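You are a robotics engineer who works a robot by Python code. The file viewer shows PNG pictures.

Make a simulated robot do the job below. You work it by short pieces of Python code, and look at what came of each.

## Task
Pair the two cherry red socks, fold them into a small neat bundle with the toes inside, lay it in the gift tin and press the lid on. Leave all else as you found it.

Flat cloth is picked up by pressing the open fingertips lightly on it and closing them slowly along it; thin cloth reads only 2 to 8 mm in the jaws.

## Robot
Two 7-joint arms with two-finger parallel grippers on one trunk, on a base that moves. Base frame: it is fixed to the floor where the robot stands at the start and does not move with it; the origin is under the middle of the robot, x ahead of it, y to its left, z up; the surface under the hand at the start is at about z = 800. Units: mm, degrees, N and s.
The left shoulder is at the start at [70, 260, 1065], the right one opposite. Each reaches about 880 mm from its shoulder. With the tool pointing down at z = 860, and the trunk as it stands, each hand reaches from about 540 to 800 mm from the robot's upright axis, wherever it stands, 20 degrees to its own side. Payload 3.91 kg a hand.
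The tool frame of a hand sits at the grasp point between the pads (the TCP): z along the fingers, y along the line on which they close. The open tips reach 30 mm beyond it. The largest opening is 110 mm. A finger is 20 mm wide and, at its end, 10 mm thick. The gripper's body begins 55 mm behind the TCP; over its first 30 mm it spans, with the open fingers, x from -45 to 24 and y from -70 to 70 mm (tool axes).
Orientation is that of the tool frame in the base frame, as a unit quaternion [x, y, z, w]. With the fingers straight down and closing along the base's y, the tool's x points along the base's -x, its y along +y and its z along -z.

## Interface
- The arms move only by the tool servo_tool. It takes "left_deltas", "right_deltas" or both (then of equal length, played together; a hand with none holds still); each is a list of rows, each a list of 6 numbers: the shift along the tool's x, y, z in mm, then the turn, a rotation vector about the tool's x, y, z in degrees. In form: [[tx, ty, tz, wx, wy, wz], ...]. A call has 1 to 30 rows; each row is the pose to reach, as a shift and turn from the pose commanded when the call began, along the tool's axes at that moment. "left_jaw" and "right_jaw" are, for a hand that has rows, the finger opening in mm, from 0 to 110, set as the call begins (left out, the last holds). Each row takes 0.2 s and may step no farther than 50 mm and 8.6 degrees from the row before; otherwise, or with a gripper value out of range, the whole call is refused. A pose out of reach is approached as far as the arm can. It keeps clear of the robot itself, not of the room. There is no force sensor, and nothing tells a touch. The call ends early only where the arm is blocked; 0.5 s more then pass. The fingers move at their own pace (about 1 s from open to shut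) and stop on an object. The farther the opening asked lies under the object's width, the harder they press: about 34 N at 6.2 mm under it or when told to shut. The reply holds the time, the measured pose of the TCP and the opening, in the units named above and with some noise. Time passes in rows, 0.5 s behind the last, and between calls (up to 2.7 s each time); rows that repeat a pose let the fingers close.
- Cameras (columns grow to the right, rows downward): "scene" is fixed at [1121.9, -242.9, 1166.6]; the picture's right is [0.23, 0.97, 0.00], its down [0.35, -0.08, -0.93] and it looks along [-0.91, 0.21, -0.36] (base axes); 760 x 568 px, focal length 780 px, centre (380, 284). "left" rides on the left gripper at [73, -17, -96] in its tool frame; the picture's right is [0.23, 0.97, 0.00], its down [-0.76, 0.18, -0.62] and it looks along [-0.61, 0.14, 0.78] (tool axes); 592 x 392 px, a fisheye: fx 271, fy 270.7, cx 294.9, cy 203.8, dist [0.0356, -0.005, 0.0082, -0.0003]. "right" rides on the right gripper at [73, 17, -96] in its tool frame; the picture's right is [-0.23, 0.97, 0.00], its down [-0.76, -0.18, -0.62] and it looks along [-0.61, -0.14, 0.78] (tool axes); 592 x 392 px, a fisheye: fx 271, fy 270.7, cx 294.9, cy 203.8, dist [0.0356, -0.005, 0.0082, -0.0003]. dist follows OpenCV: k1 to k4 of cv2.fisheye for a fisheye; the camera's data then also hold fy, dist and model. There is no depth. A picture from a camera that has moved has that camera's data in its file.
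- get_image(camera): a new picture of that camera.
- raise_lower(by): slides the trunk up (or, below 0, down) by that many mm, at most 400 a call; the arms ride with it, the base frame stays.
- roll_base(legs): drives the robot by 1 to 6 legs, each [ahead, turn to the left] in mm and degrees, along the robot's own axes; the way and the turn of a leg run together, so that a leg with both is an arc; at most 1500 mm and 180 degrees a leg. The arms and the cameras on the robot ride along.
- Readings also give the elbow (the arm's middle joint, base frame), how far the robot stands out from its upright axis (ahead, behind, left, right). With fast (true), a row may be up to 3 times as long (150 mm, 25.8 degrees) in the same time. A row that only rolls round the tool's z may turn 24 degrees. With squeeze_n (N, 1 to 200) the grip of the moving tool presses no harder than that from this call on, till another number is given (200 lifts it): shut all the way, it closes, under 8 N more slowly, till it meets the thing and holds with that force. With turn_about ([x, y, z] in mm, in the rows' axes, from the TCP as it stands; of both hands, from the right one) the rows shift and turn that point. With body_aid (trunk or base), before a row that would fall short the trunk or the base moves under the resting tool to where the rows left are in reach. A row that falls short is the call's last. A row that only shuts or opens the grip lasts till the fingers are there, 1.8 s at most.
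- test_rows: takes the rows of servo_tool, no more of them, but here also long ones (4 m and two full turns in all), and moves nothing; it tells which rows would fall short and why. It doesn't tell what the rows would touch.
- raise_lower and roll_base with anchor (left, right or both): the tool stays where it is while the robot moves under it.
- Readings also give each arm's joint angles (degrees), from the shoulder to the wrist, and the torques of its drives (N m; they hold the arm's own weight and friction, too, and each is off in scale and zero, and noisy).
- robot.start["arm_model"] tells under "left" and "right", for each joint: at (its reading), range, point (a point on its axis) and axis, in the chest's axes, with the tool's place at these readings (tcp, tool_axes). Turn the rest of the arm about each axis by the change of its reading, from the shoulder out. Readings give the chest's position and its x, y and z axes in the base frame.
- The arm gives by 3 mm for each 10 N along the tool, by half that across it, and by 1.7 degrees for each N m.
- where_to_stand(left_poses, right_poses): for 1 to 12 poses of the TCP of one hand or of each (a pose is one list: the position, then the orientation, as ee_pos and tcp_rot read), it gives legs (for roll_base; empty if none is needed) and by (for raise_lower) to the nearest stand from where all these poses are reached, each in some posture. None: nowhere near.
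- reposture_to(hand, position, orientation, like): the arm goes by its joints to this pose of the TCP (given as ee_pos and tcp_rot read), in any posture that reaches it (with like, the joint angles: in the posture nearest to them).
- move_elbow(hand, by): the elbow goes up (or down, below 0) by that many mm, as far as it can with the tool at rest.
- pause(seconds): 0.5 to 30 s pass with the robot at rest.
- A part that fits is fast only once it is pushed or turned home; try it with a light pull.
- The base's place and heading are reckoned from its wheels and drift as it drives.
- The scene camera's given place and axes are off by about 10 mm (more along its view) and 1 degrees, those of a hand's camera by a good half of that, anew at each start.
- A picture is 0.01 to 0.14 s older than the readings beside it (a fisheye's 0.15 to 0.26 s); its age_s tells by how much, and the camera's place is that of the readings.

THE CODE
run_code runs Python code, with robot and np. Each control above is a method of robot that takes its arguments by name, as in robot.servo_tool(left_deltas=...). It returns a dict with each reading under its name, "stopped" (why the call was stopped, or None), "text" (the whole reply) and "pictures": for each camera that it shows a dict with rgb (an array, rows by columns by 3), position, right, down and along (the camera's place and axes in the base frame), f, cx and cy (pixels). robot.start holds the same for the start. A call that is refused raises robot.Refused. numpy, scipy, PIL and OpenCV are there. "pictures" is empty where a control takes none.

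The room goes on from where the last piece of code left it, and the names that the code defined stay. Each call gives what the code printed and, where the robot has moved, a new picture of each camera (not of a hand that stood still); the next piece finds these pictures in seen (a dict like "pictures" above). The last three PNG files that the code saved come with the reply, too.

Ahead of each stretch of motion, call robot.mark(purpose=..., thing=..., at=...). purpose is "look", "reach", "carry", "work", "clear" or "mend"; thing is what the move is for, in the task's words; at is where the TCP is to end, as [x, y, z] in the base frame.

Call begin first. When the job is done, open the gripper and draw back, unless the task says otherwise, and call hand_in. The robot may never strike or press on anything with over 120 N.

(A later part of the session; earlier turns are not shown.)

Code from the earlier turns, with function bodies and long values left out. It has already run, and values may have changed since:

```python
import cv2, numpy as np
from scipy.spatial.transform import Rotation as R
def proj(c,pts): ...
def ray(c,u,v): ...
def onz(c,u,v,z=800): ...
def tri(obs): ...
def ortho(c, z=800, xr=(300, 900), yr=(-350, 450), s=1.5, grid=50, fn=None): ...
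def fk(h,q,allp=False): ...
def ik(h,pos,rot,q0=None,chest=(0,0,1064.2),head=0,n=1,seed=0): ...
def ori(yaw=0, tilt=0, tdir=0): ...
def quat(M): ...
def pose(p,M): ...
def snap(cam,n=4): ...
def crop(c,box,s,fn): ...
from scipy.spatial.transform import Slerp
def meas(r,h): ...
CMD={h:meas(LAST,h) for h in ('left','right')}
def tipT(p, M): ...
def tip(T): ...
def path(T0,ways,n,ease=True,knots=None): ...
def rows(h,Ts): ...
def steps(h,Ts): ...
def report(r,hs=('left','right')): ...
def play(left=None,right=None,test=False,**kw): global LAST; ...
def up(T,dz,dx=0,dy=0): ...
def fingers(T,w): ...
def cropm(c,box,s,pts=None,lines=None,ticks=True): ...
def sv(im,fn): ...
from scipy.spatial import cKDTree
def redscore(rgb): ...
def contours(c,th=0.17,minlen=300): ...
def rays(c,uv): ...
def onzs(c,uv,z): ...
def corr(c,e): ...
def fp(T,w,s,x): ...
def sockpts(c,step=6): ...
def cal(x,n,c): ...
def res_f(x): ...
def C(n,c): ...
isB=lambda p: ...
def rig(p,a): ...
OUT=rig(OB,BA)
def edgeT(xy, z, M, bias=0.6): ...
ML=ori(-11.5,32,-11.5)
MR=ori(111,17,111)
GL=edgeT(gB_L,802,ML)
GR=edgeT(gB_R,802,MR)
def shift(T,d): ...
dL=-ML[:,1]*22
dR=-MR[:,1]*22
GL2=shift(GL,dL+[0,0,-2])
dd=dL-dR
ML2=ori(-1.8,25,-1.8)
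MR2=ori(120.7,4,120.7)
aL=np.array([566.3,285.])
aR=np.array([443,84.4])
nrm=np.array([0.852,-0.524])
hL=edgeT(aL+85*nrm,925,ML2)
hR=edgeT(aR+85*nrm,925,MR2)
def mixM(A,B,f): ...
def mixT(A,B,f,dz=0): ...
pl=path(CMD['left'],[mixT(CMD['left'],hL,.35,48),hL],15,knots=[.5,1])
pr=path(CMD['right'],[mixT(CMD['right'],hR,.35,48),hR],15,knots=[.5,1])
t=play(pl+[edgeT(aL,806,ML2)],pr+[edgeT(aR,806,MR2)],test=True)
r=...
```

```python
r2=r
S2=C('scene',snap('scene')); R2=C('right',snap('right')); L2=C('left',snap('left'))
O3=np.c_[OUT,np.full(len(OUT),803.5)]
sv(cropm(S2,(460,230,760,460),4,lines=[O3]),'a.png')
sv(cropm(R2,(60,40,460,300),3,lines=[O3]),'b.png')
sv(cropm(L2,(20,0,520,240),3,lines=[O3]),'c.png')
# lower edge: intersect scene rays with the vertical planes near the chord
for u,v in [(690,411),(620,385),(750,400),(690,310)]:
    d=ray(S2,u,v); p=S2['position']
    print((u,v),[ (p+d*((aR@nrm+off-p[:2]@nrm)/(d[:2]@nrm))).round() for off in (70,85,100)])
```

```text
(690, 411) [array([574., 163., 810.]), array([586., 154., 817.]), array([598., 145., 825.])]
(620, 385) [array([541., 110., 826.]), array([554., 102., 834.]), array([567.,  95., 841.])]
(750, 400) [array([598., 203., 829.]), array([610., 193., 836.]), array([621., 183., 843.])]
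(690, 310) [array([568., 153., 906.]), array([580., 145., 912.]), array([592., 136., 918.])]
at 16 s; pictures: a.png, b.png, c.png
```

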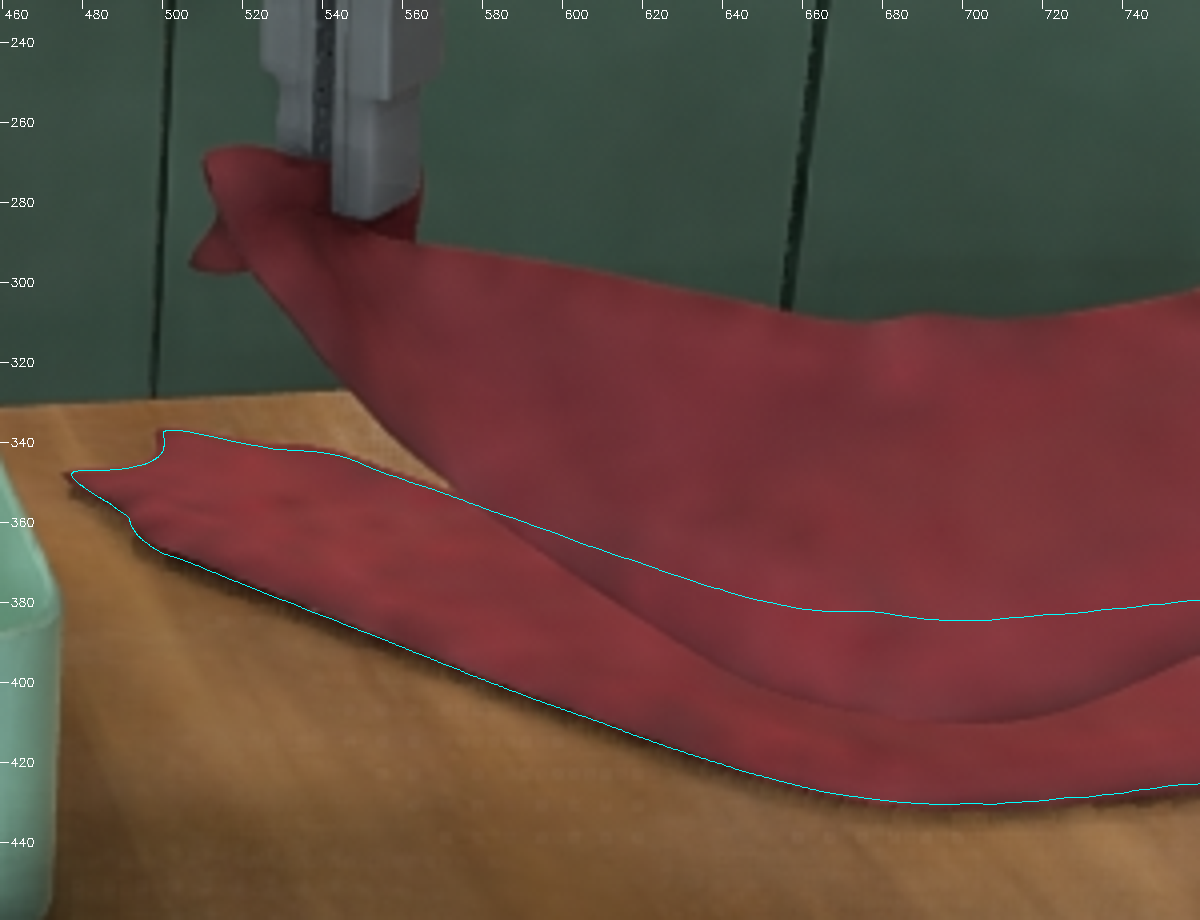

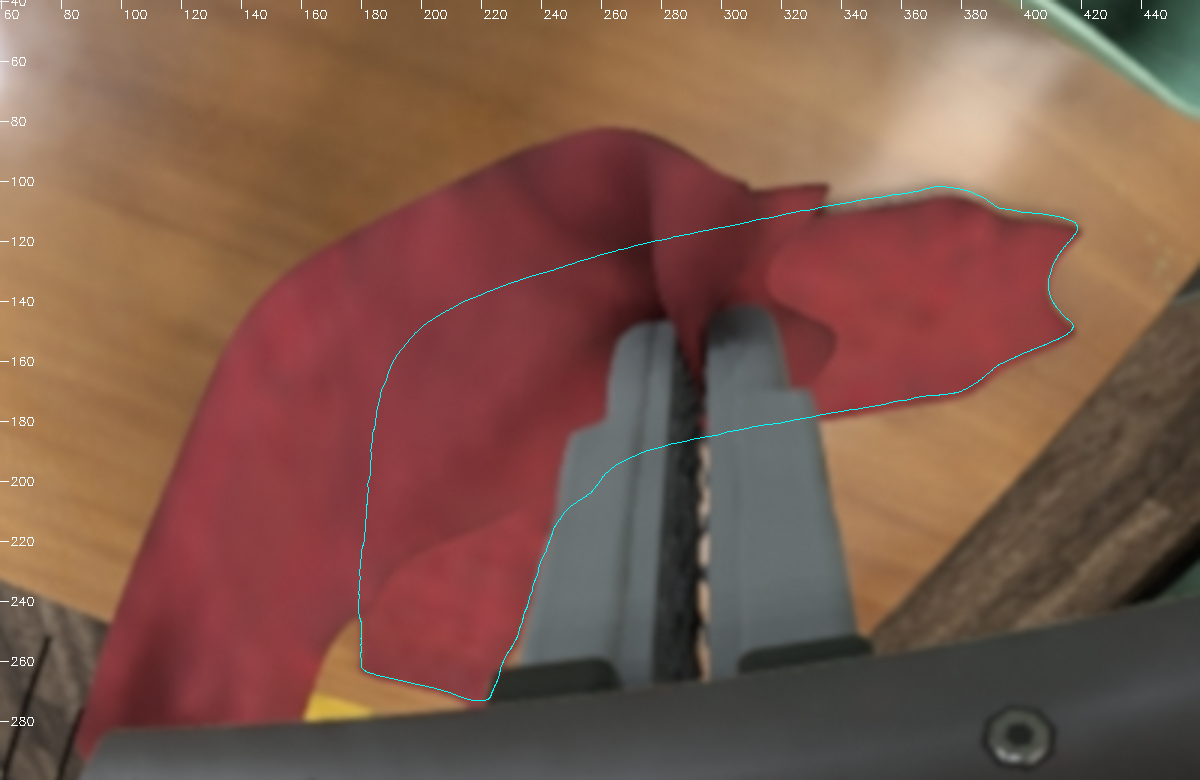

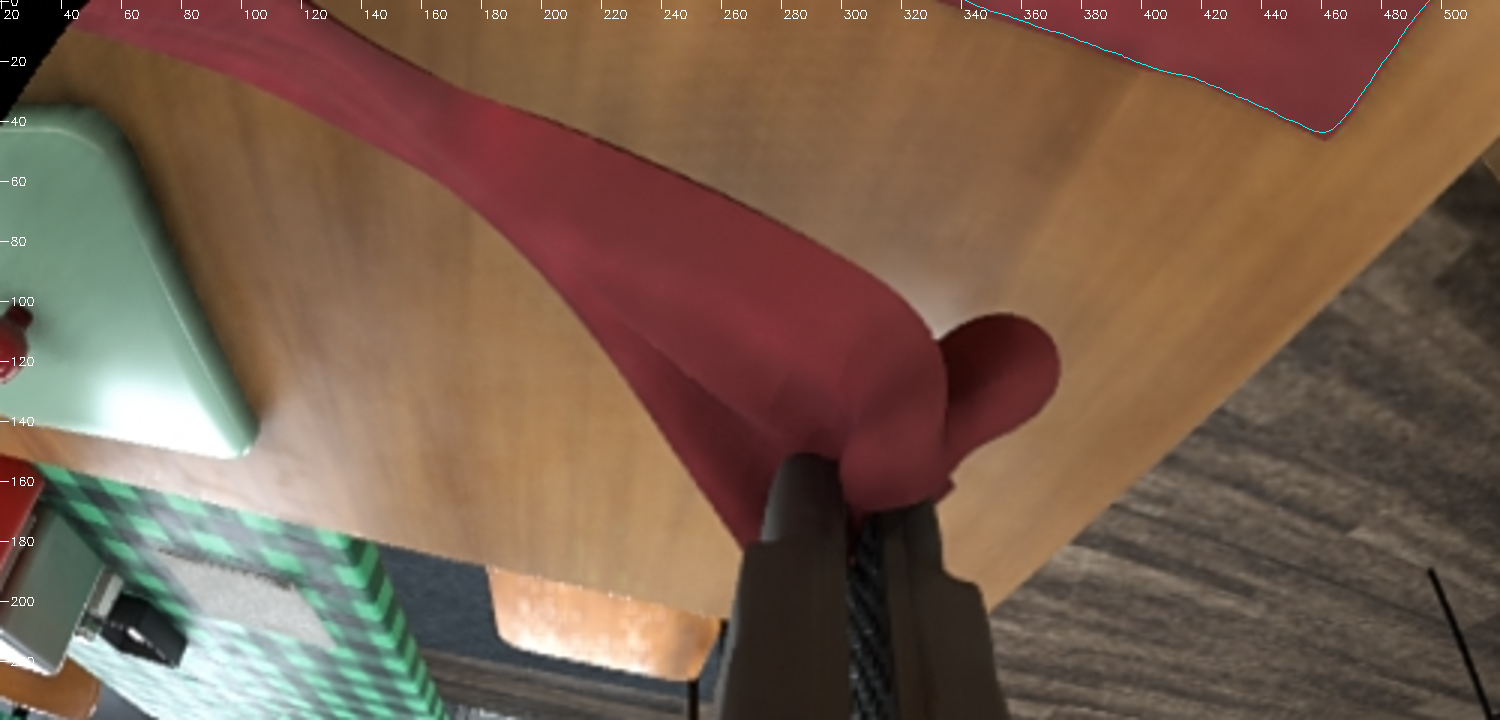

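```python
kR=np.vstack(contours(R2)); kR=kR[(kR[:,0]<255)&(kR[:,1]<280)&((kR[:,0]<150)|(kR[:,1]<150))]; tr=cKDTree(kR)
for u,v in [(545,326),(580,358),(620,386),(655,403),(690,410),(720,407),(750,397)]:
    d=ray(S2,u,v); ts=np.arange(600,850,.5); Pp=S2['position']+ts[:,None]*d
    e=tr.query(proj(R2,Pp))[0]; i=e.argmin(); print((u,v),Pp[i].round(),'off',((Pp[i][:2]-aR)@nrm).round(),round(e[i],1))
print('heel of lower sock off',((OUT-aR)@nrm).max(), OUT[((OUT-aR)@nrm).argmax()])
```

```text
(545, 326) [551.  27. 898.] off 122.0 0.2
(580, 358) [573.  51. 875.] off 128.0 0.1
(620, 386) [597.  76. 858.] off 136.0 0.1
(655, 403) [618.  96. 851.] off 143.0 0.1
(690, 410) [633. 118. 849.] off 144.0 0.1
(720, 407) [642. 138. 854.] off 141.0 0.2
(750, 397) [649. 159. 864.] off 137.0 0.1
heel of lower sock off 95.518492574349 [588.15005602 138.12014342]
at 16 s; pictures: none, as the robot has not moved
```

```python
for h in ('left','right'): CMD[h]=mixT(CMD[h],meas(r2,h),.6)
arc=[(39,884),(18,853),(5,826),(0,805)]
wl=[edgeT(aL+o*nrm,z,ML2) for o,z in arc]; wr=[edgeT(aR+o*nrm,z,MR2) for o,z in arc]
kn=[.36,.6,.8,1]
pl=path(CMD['left'],wl,16,knots=kn); pr=path(CMD['right'],wr,16,knots=kn)
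t=play(pl,pr,test=True)
if 'every row' in t['text']:
    robot.mark(purpose='carry',thing='far cherry red sock onto the near one',at=wl[-1][0].round().tolist())
    r=play(pl,pr)
    S3=C('scene',snap('scene')); R3=C('right',snap('right')); L3=C('left',snap('left'))
    O3=np.c_[OUT,np.full(len(OUT),804.5)]
    sv(cropm(S3,(460,260,760,460),4,lines=[O3]),'a.png')
    sv(cropm(R3,(20,40,460,300),3,lines=[O3]),'b.png')
    sv(cropm(L3,(0,0,520,240),3,lines=[O3]),'c.png')
```

```text
left steps (np.float64(14.1), np.float64(0.1))
right steps (np.float64(14.2), np.float64(0.0))
every row is in reach
t 20.1 stopped None
left tcp [559.9 285.2 836.8] tip [572.7 284.9 809.7] meas-cmd [ 0.8 -0.   0.4] [ 0.17 -0.18 -0.04] w 3.9 q [110, 42, -117, 116, -63, -16, 159] tq [18.81, -2.92, 7.57, -0.07, 0.27, -0.12, 0.05]
right tcp [440.5  87.6 835.5] tip [439.4  89.4 805.6] meas-cmd [-0.5 -0.1 -0.1] [-0.04 -0.02  0.07] w 3.9 q [116, -14, -117, 93, -51, 24, 79] tq [17.83, 4.86, 6.14, -2.36, 0.25, 0.14, -0.06]
at 20 s; pictures: scene, right, left, a.png, b.png, c.png
```

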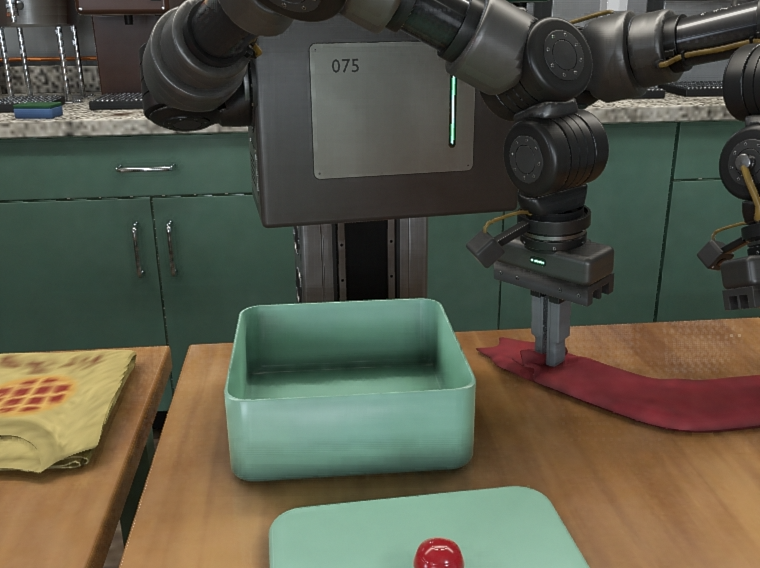

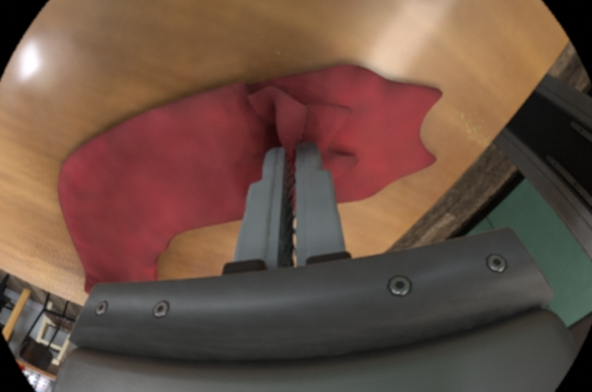

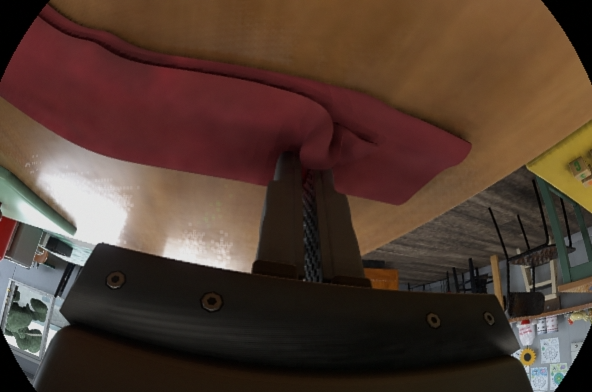

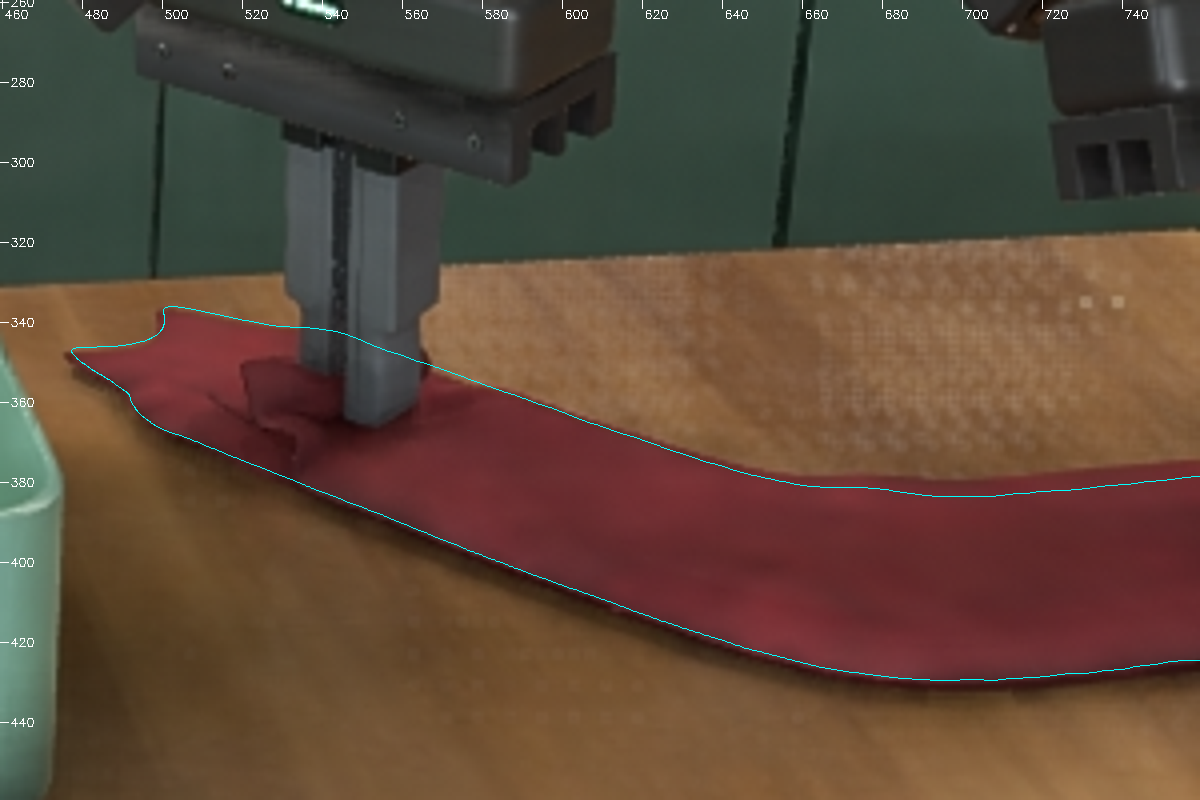

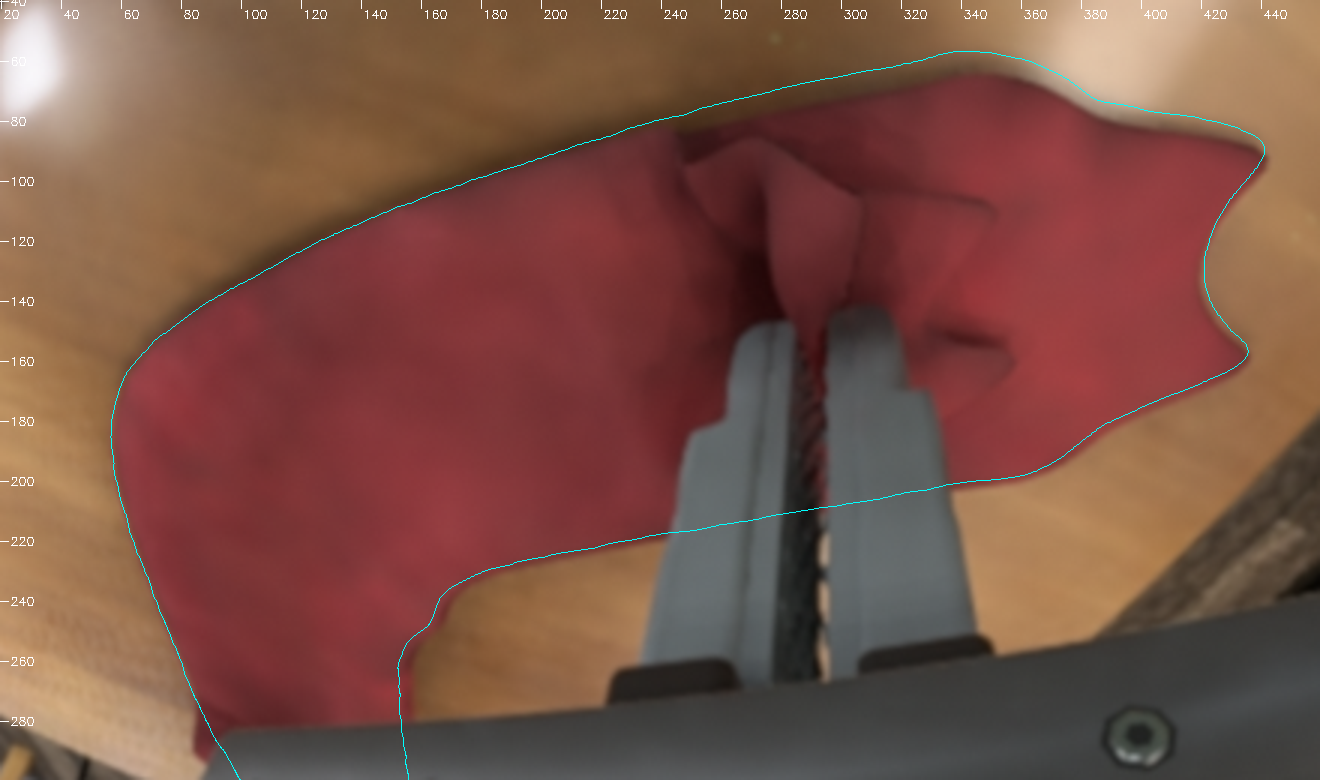

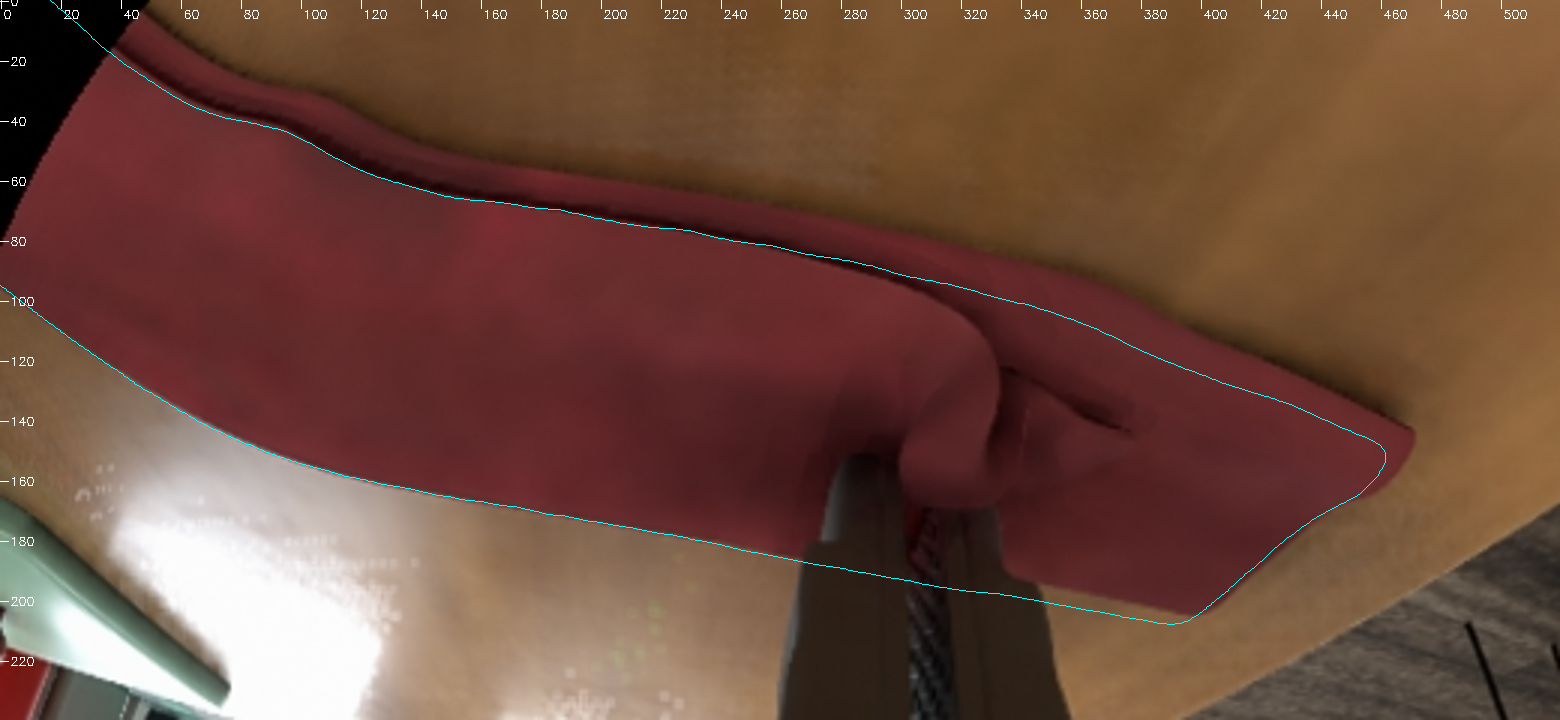

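```python
A_L,A_R=CMD['left'],CMD['right']
fs=(0.15,.45,.75,.95,1)
pl=[shift(A_L,ML2[:,1]*23*f+np.array([-2*f,0,-.8])) for f in fs]; pr=[shift(A_R,MR2[:,1]*23*f+np.array([0,0,-.8])) for f in fs]
print(ML2[:,1],MR2[:,1])
robot.mark(purpose='work',thing='upper sock (smooth cuff and toe flat)',at=pl[-1][0].round().tolist())
r=play(pl,pr,left_jaw=56,right_jaw=56,squeeze_n=7)
def look(lines=None):
    global S,Rr,L
    S=C('scene',snap('scene')); Rr=C('right',snap('right')); L=C('left',snap('left'))
    sv(cropm(S,(460,260,760,460),4,lines=lines),'a.png')
    sv(cropm(Rr,(20,0,520,300),3,lines=lines),'b.png')
    sv(cropm(L,(20,0,520,300),3,lines=lines),'c.png')
look()
```

```text
[3.14107591e-02 9.99506560e-01 1.76051223e-18] [-8.59852272e-01 -5.10542918e-01  5.29744803e-18]
t 21.5 stopped None
left tcp [556.8 309.1 835. ] tip [569.5 308.7 807.8] meas-cmd [-1.   0.9 -0.6] [-0.08 -0.07  0.02] w 55.8 q [110, 46, -117, 116, -62, -16, 155] tq [19.04, -3.07, 8.14, -0.73, 0.23, -0.31, -0.01]
right tcp [420.5  77.1 835.8] tip [419.6  79.  805.9] meas-cmd [-0.7  1.1  1. ] [ 0.2  -0.29  0.05] w 55.9 q [116, -12, -116, 99, -51, 20, 82] tq [17.51, 5.07, 5.66, -1.94, -0.06, 0.35, -0.05]
at 22 s; pictures: scene, right, left, a.png, b.png, c.png
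```

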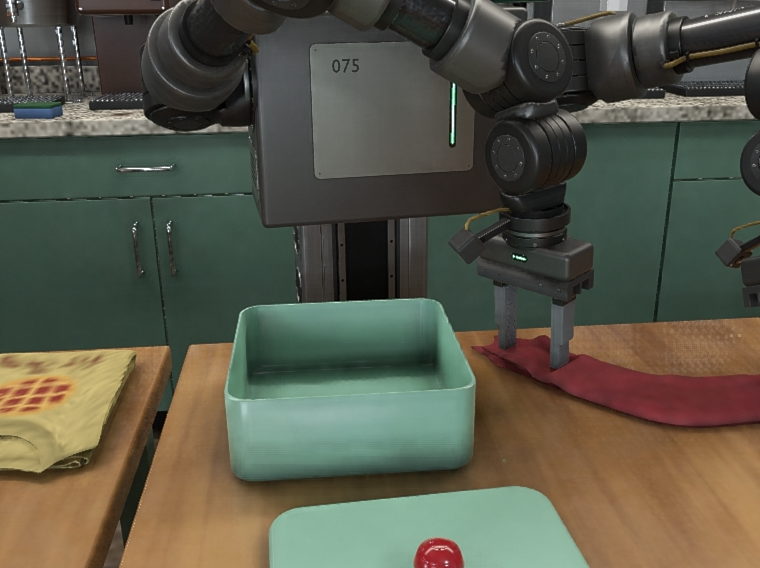

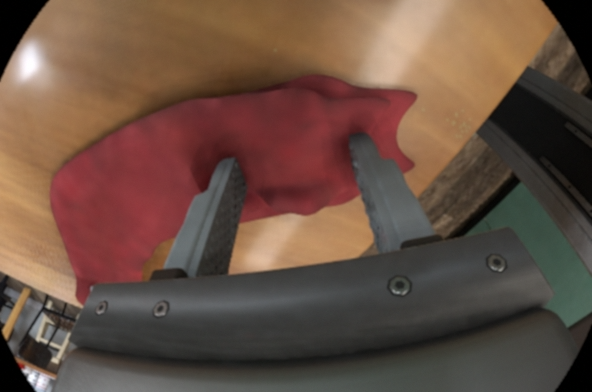

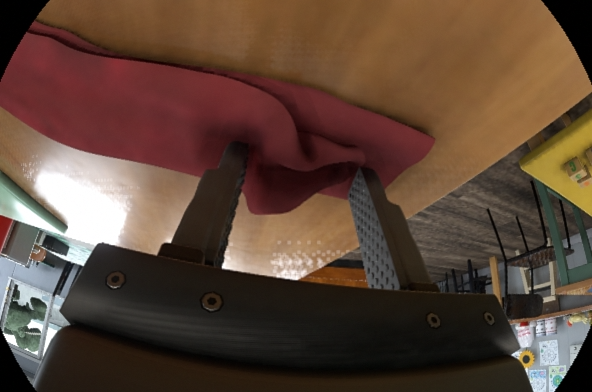

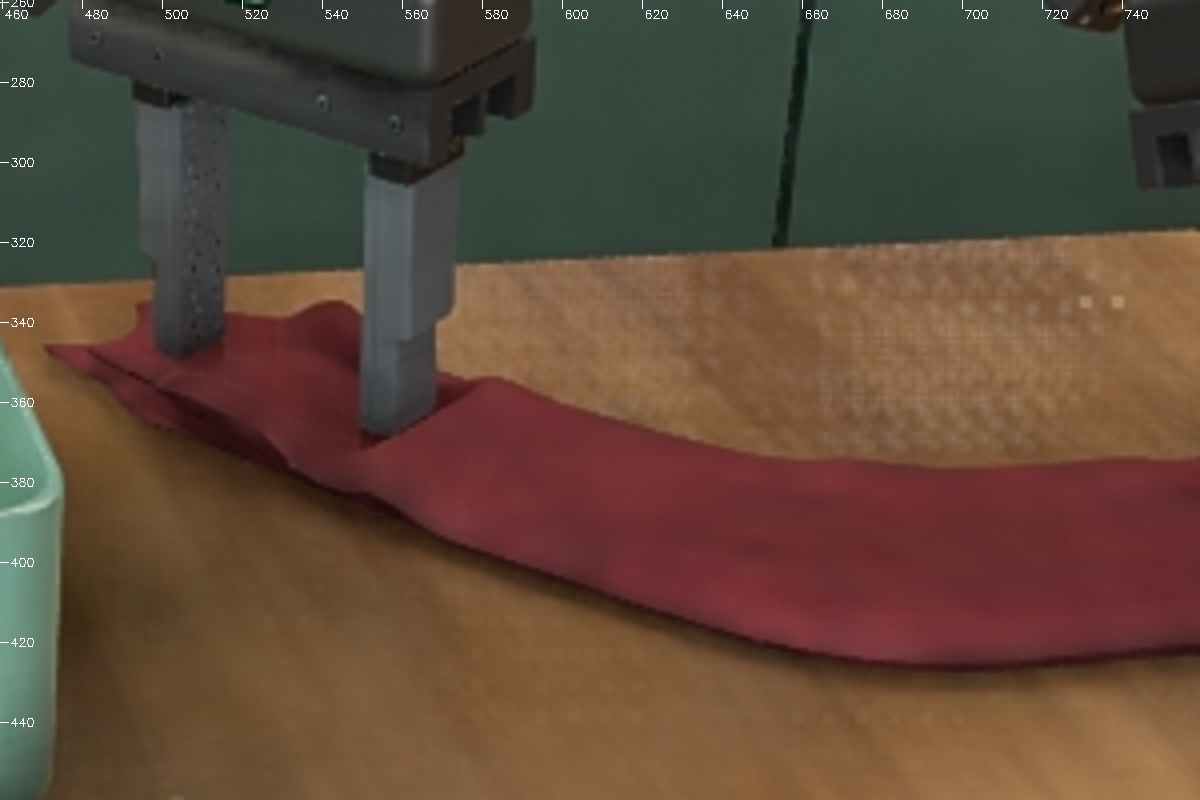

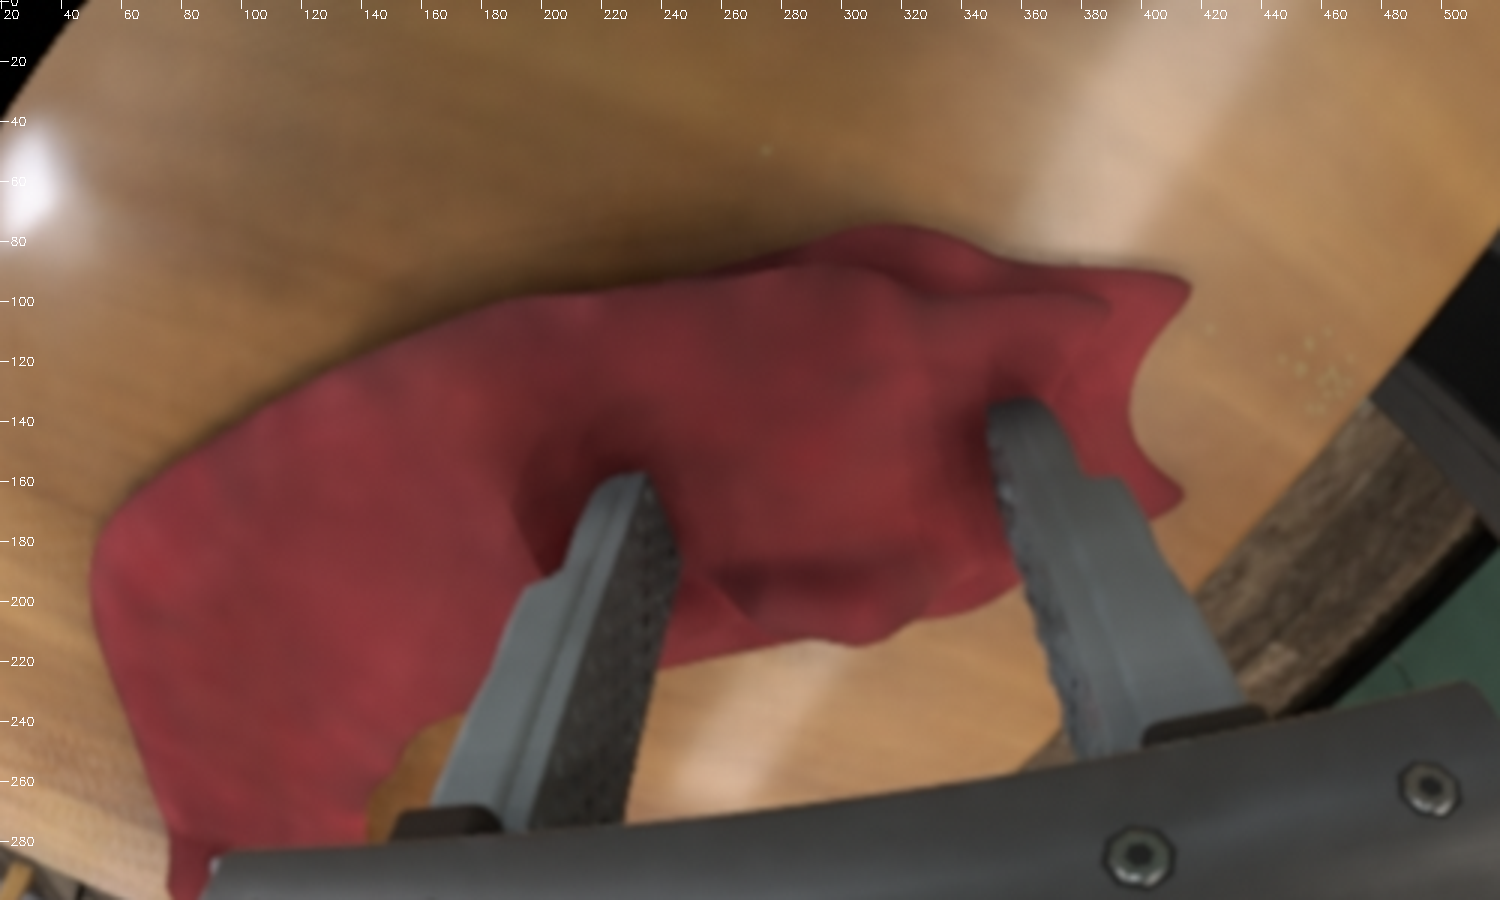

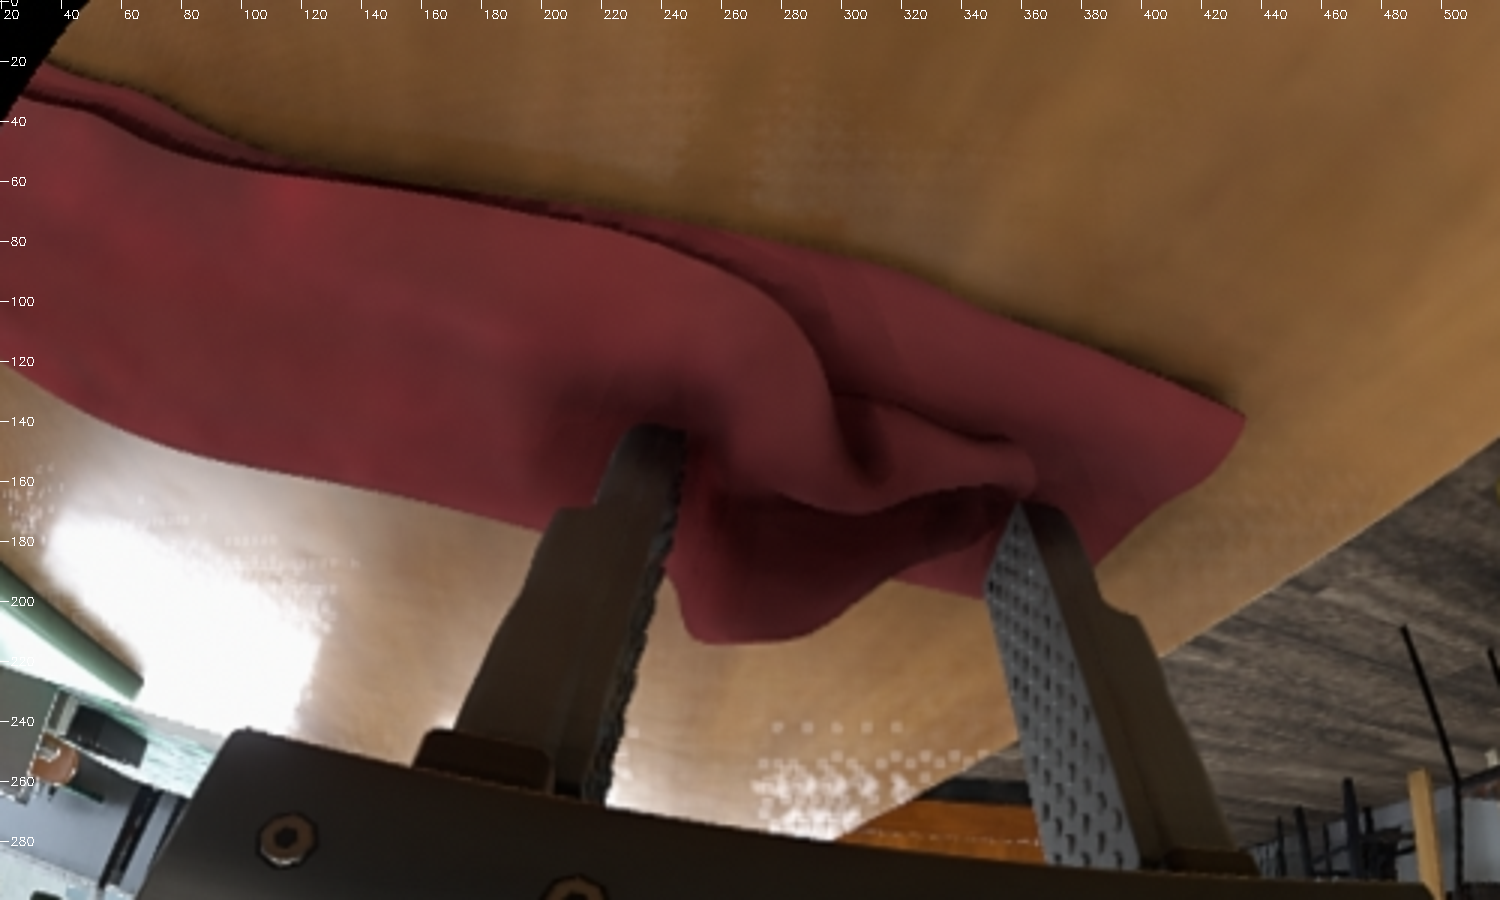

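```python
T=shift(CMD['left'],[0,8,38])
robot.mark(purpose='clear',thing='upper sock cuff',at=T[0].round().tolist())
r=play(path(CMD['left'],[shift(CMD['left'],[0,0,15]),T],5))
look()
```

```text
t 23.1 stopped None
left tcp [555.8 317.  876.1] tip [568.6 316.6 849. ] meas-cmd [-2.   0.8  2.5] [-0.08 -0.18  0.02] w 55.8 q [115, 47, -117, 116, -65, -11, 155] tq [18.91, -4.85, 8.29, -1.21, 0.35, -0.28, 0.01]
at 23 s; pictures: scene, left, a.png, b.png, c.png
```

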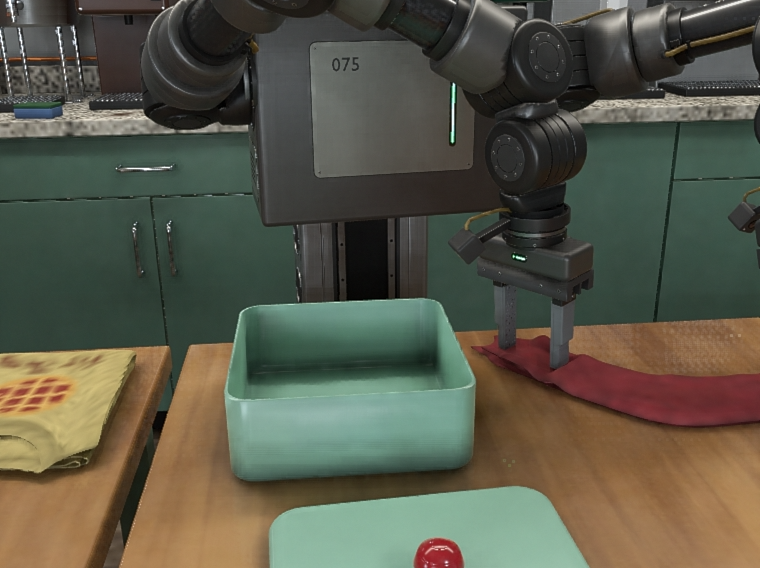

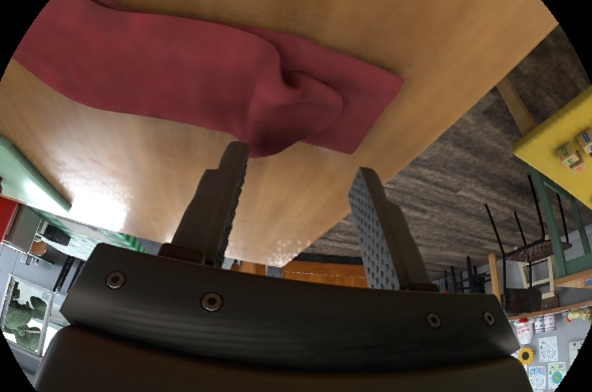

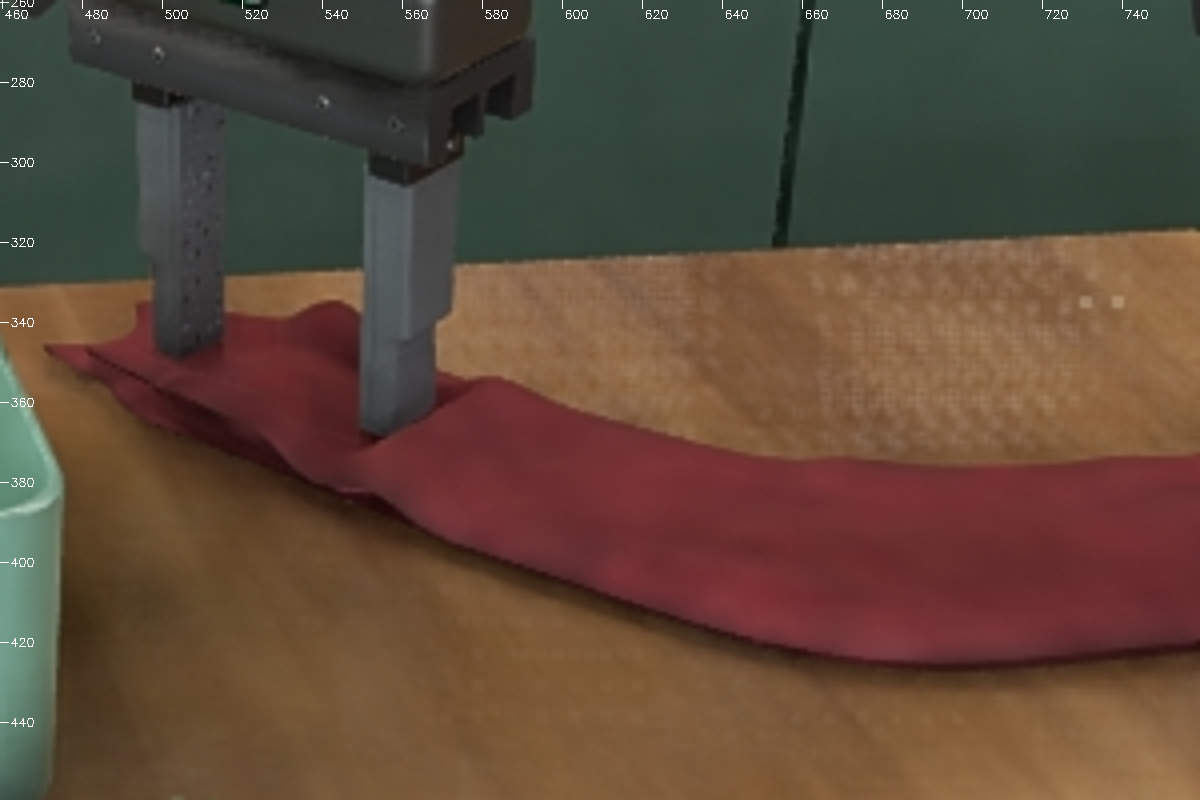

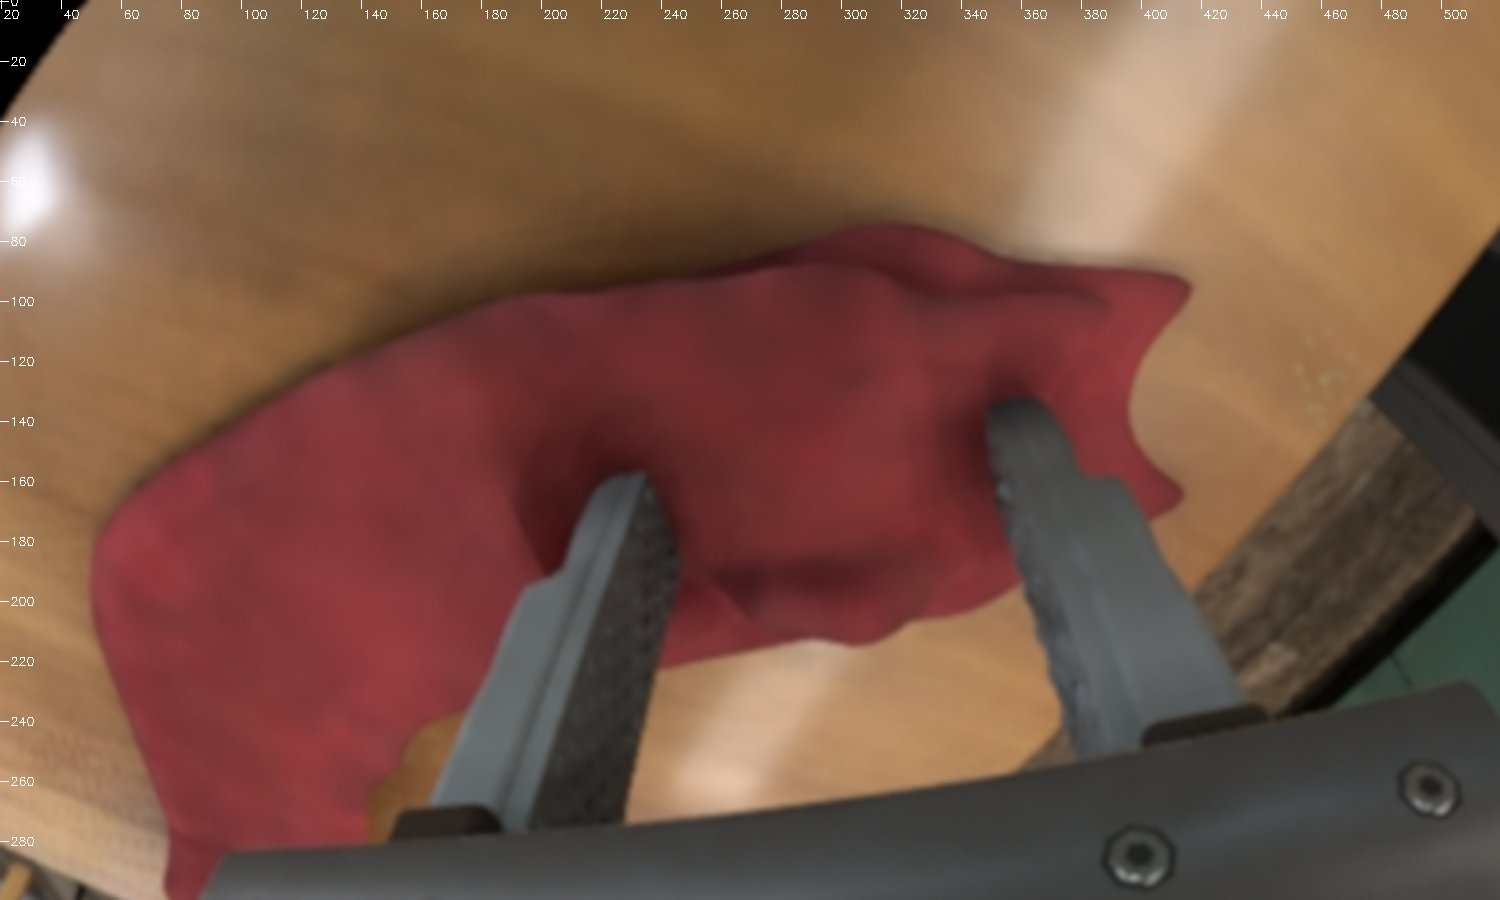

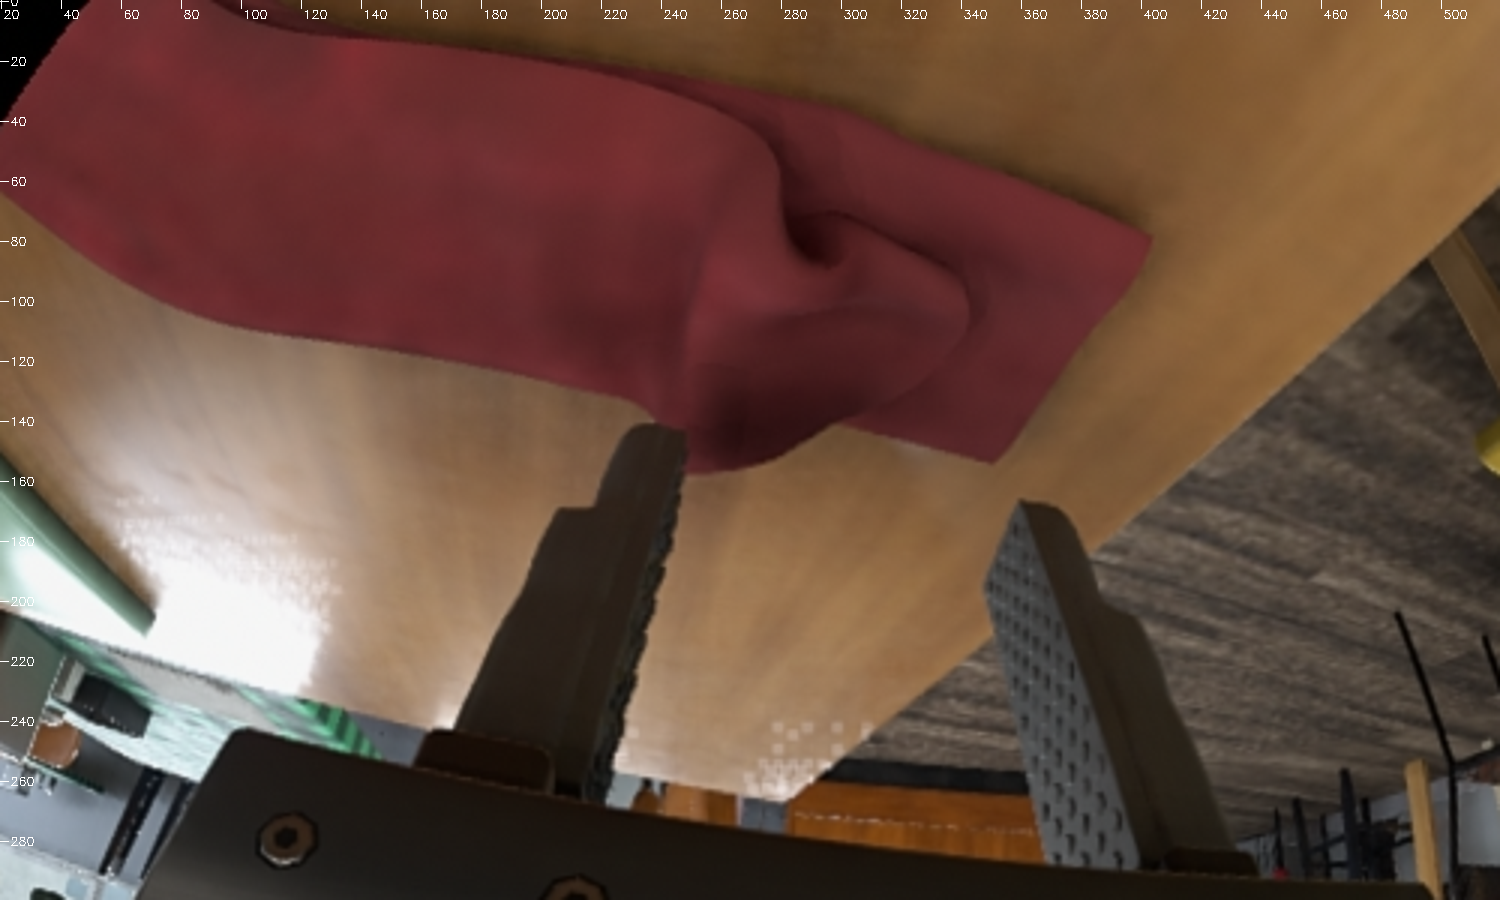

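```python
def enh(c,g=2.2):
    d=dict(c); f=c['rgb'].astype(float)
    red=np.clip((redscore(c['rgb'])-.1)/.1,0,1)[...,None]
    lum=f[...,:1]; m=np.median(lum[red>0.9]); gray=np.clip((lum-m)*g+150,0,255)*np.array([1,.75,.75])
    d['rgb']=(red*gray+(1-red)*f*.7).astype(np.uint8); return d
L4=C('left',snap('left',10))
sv(cropm(enh(L4,3),(210,10,420,180),7),'a.png')
ortho(enh(L4,3),z=805,xr=(490,680),yr=(130,400),s=5,grid=25,fn='b.png')
sv(cropm(enh(L3,3),(230,80,440,230),6),'c.png')
```

```text
at 23 s; pictures: a.png, b.png, c.png
```

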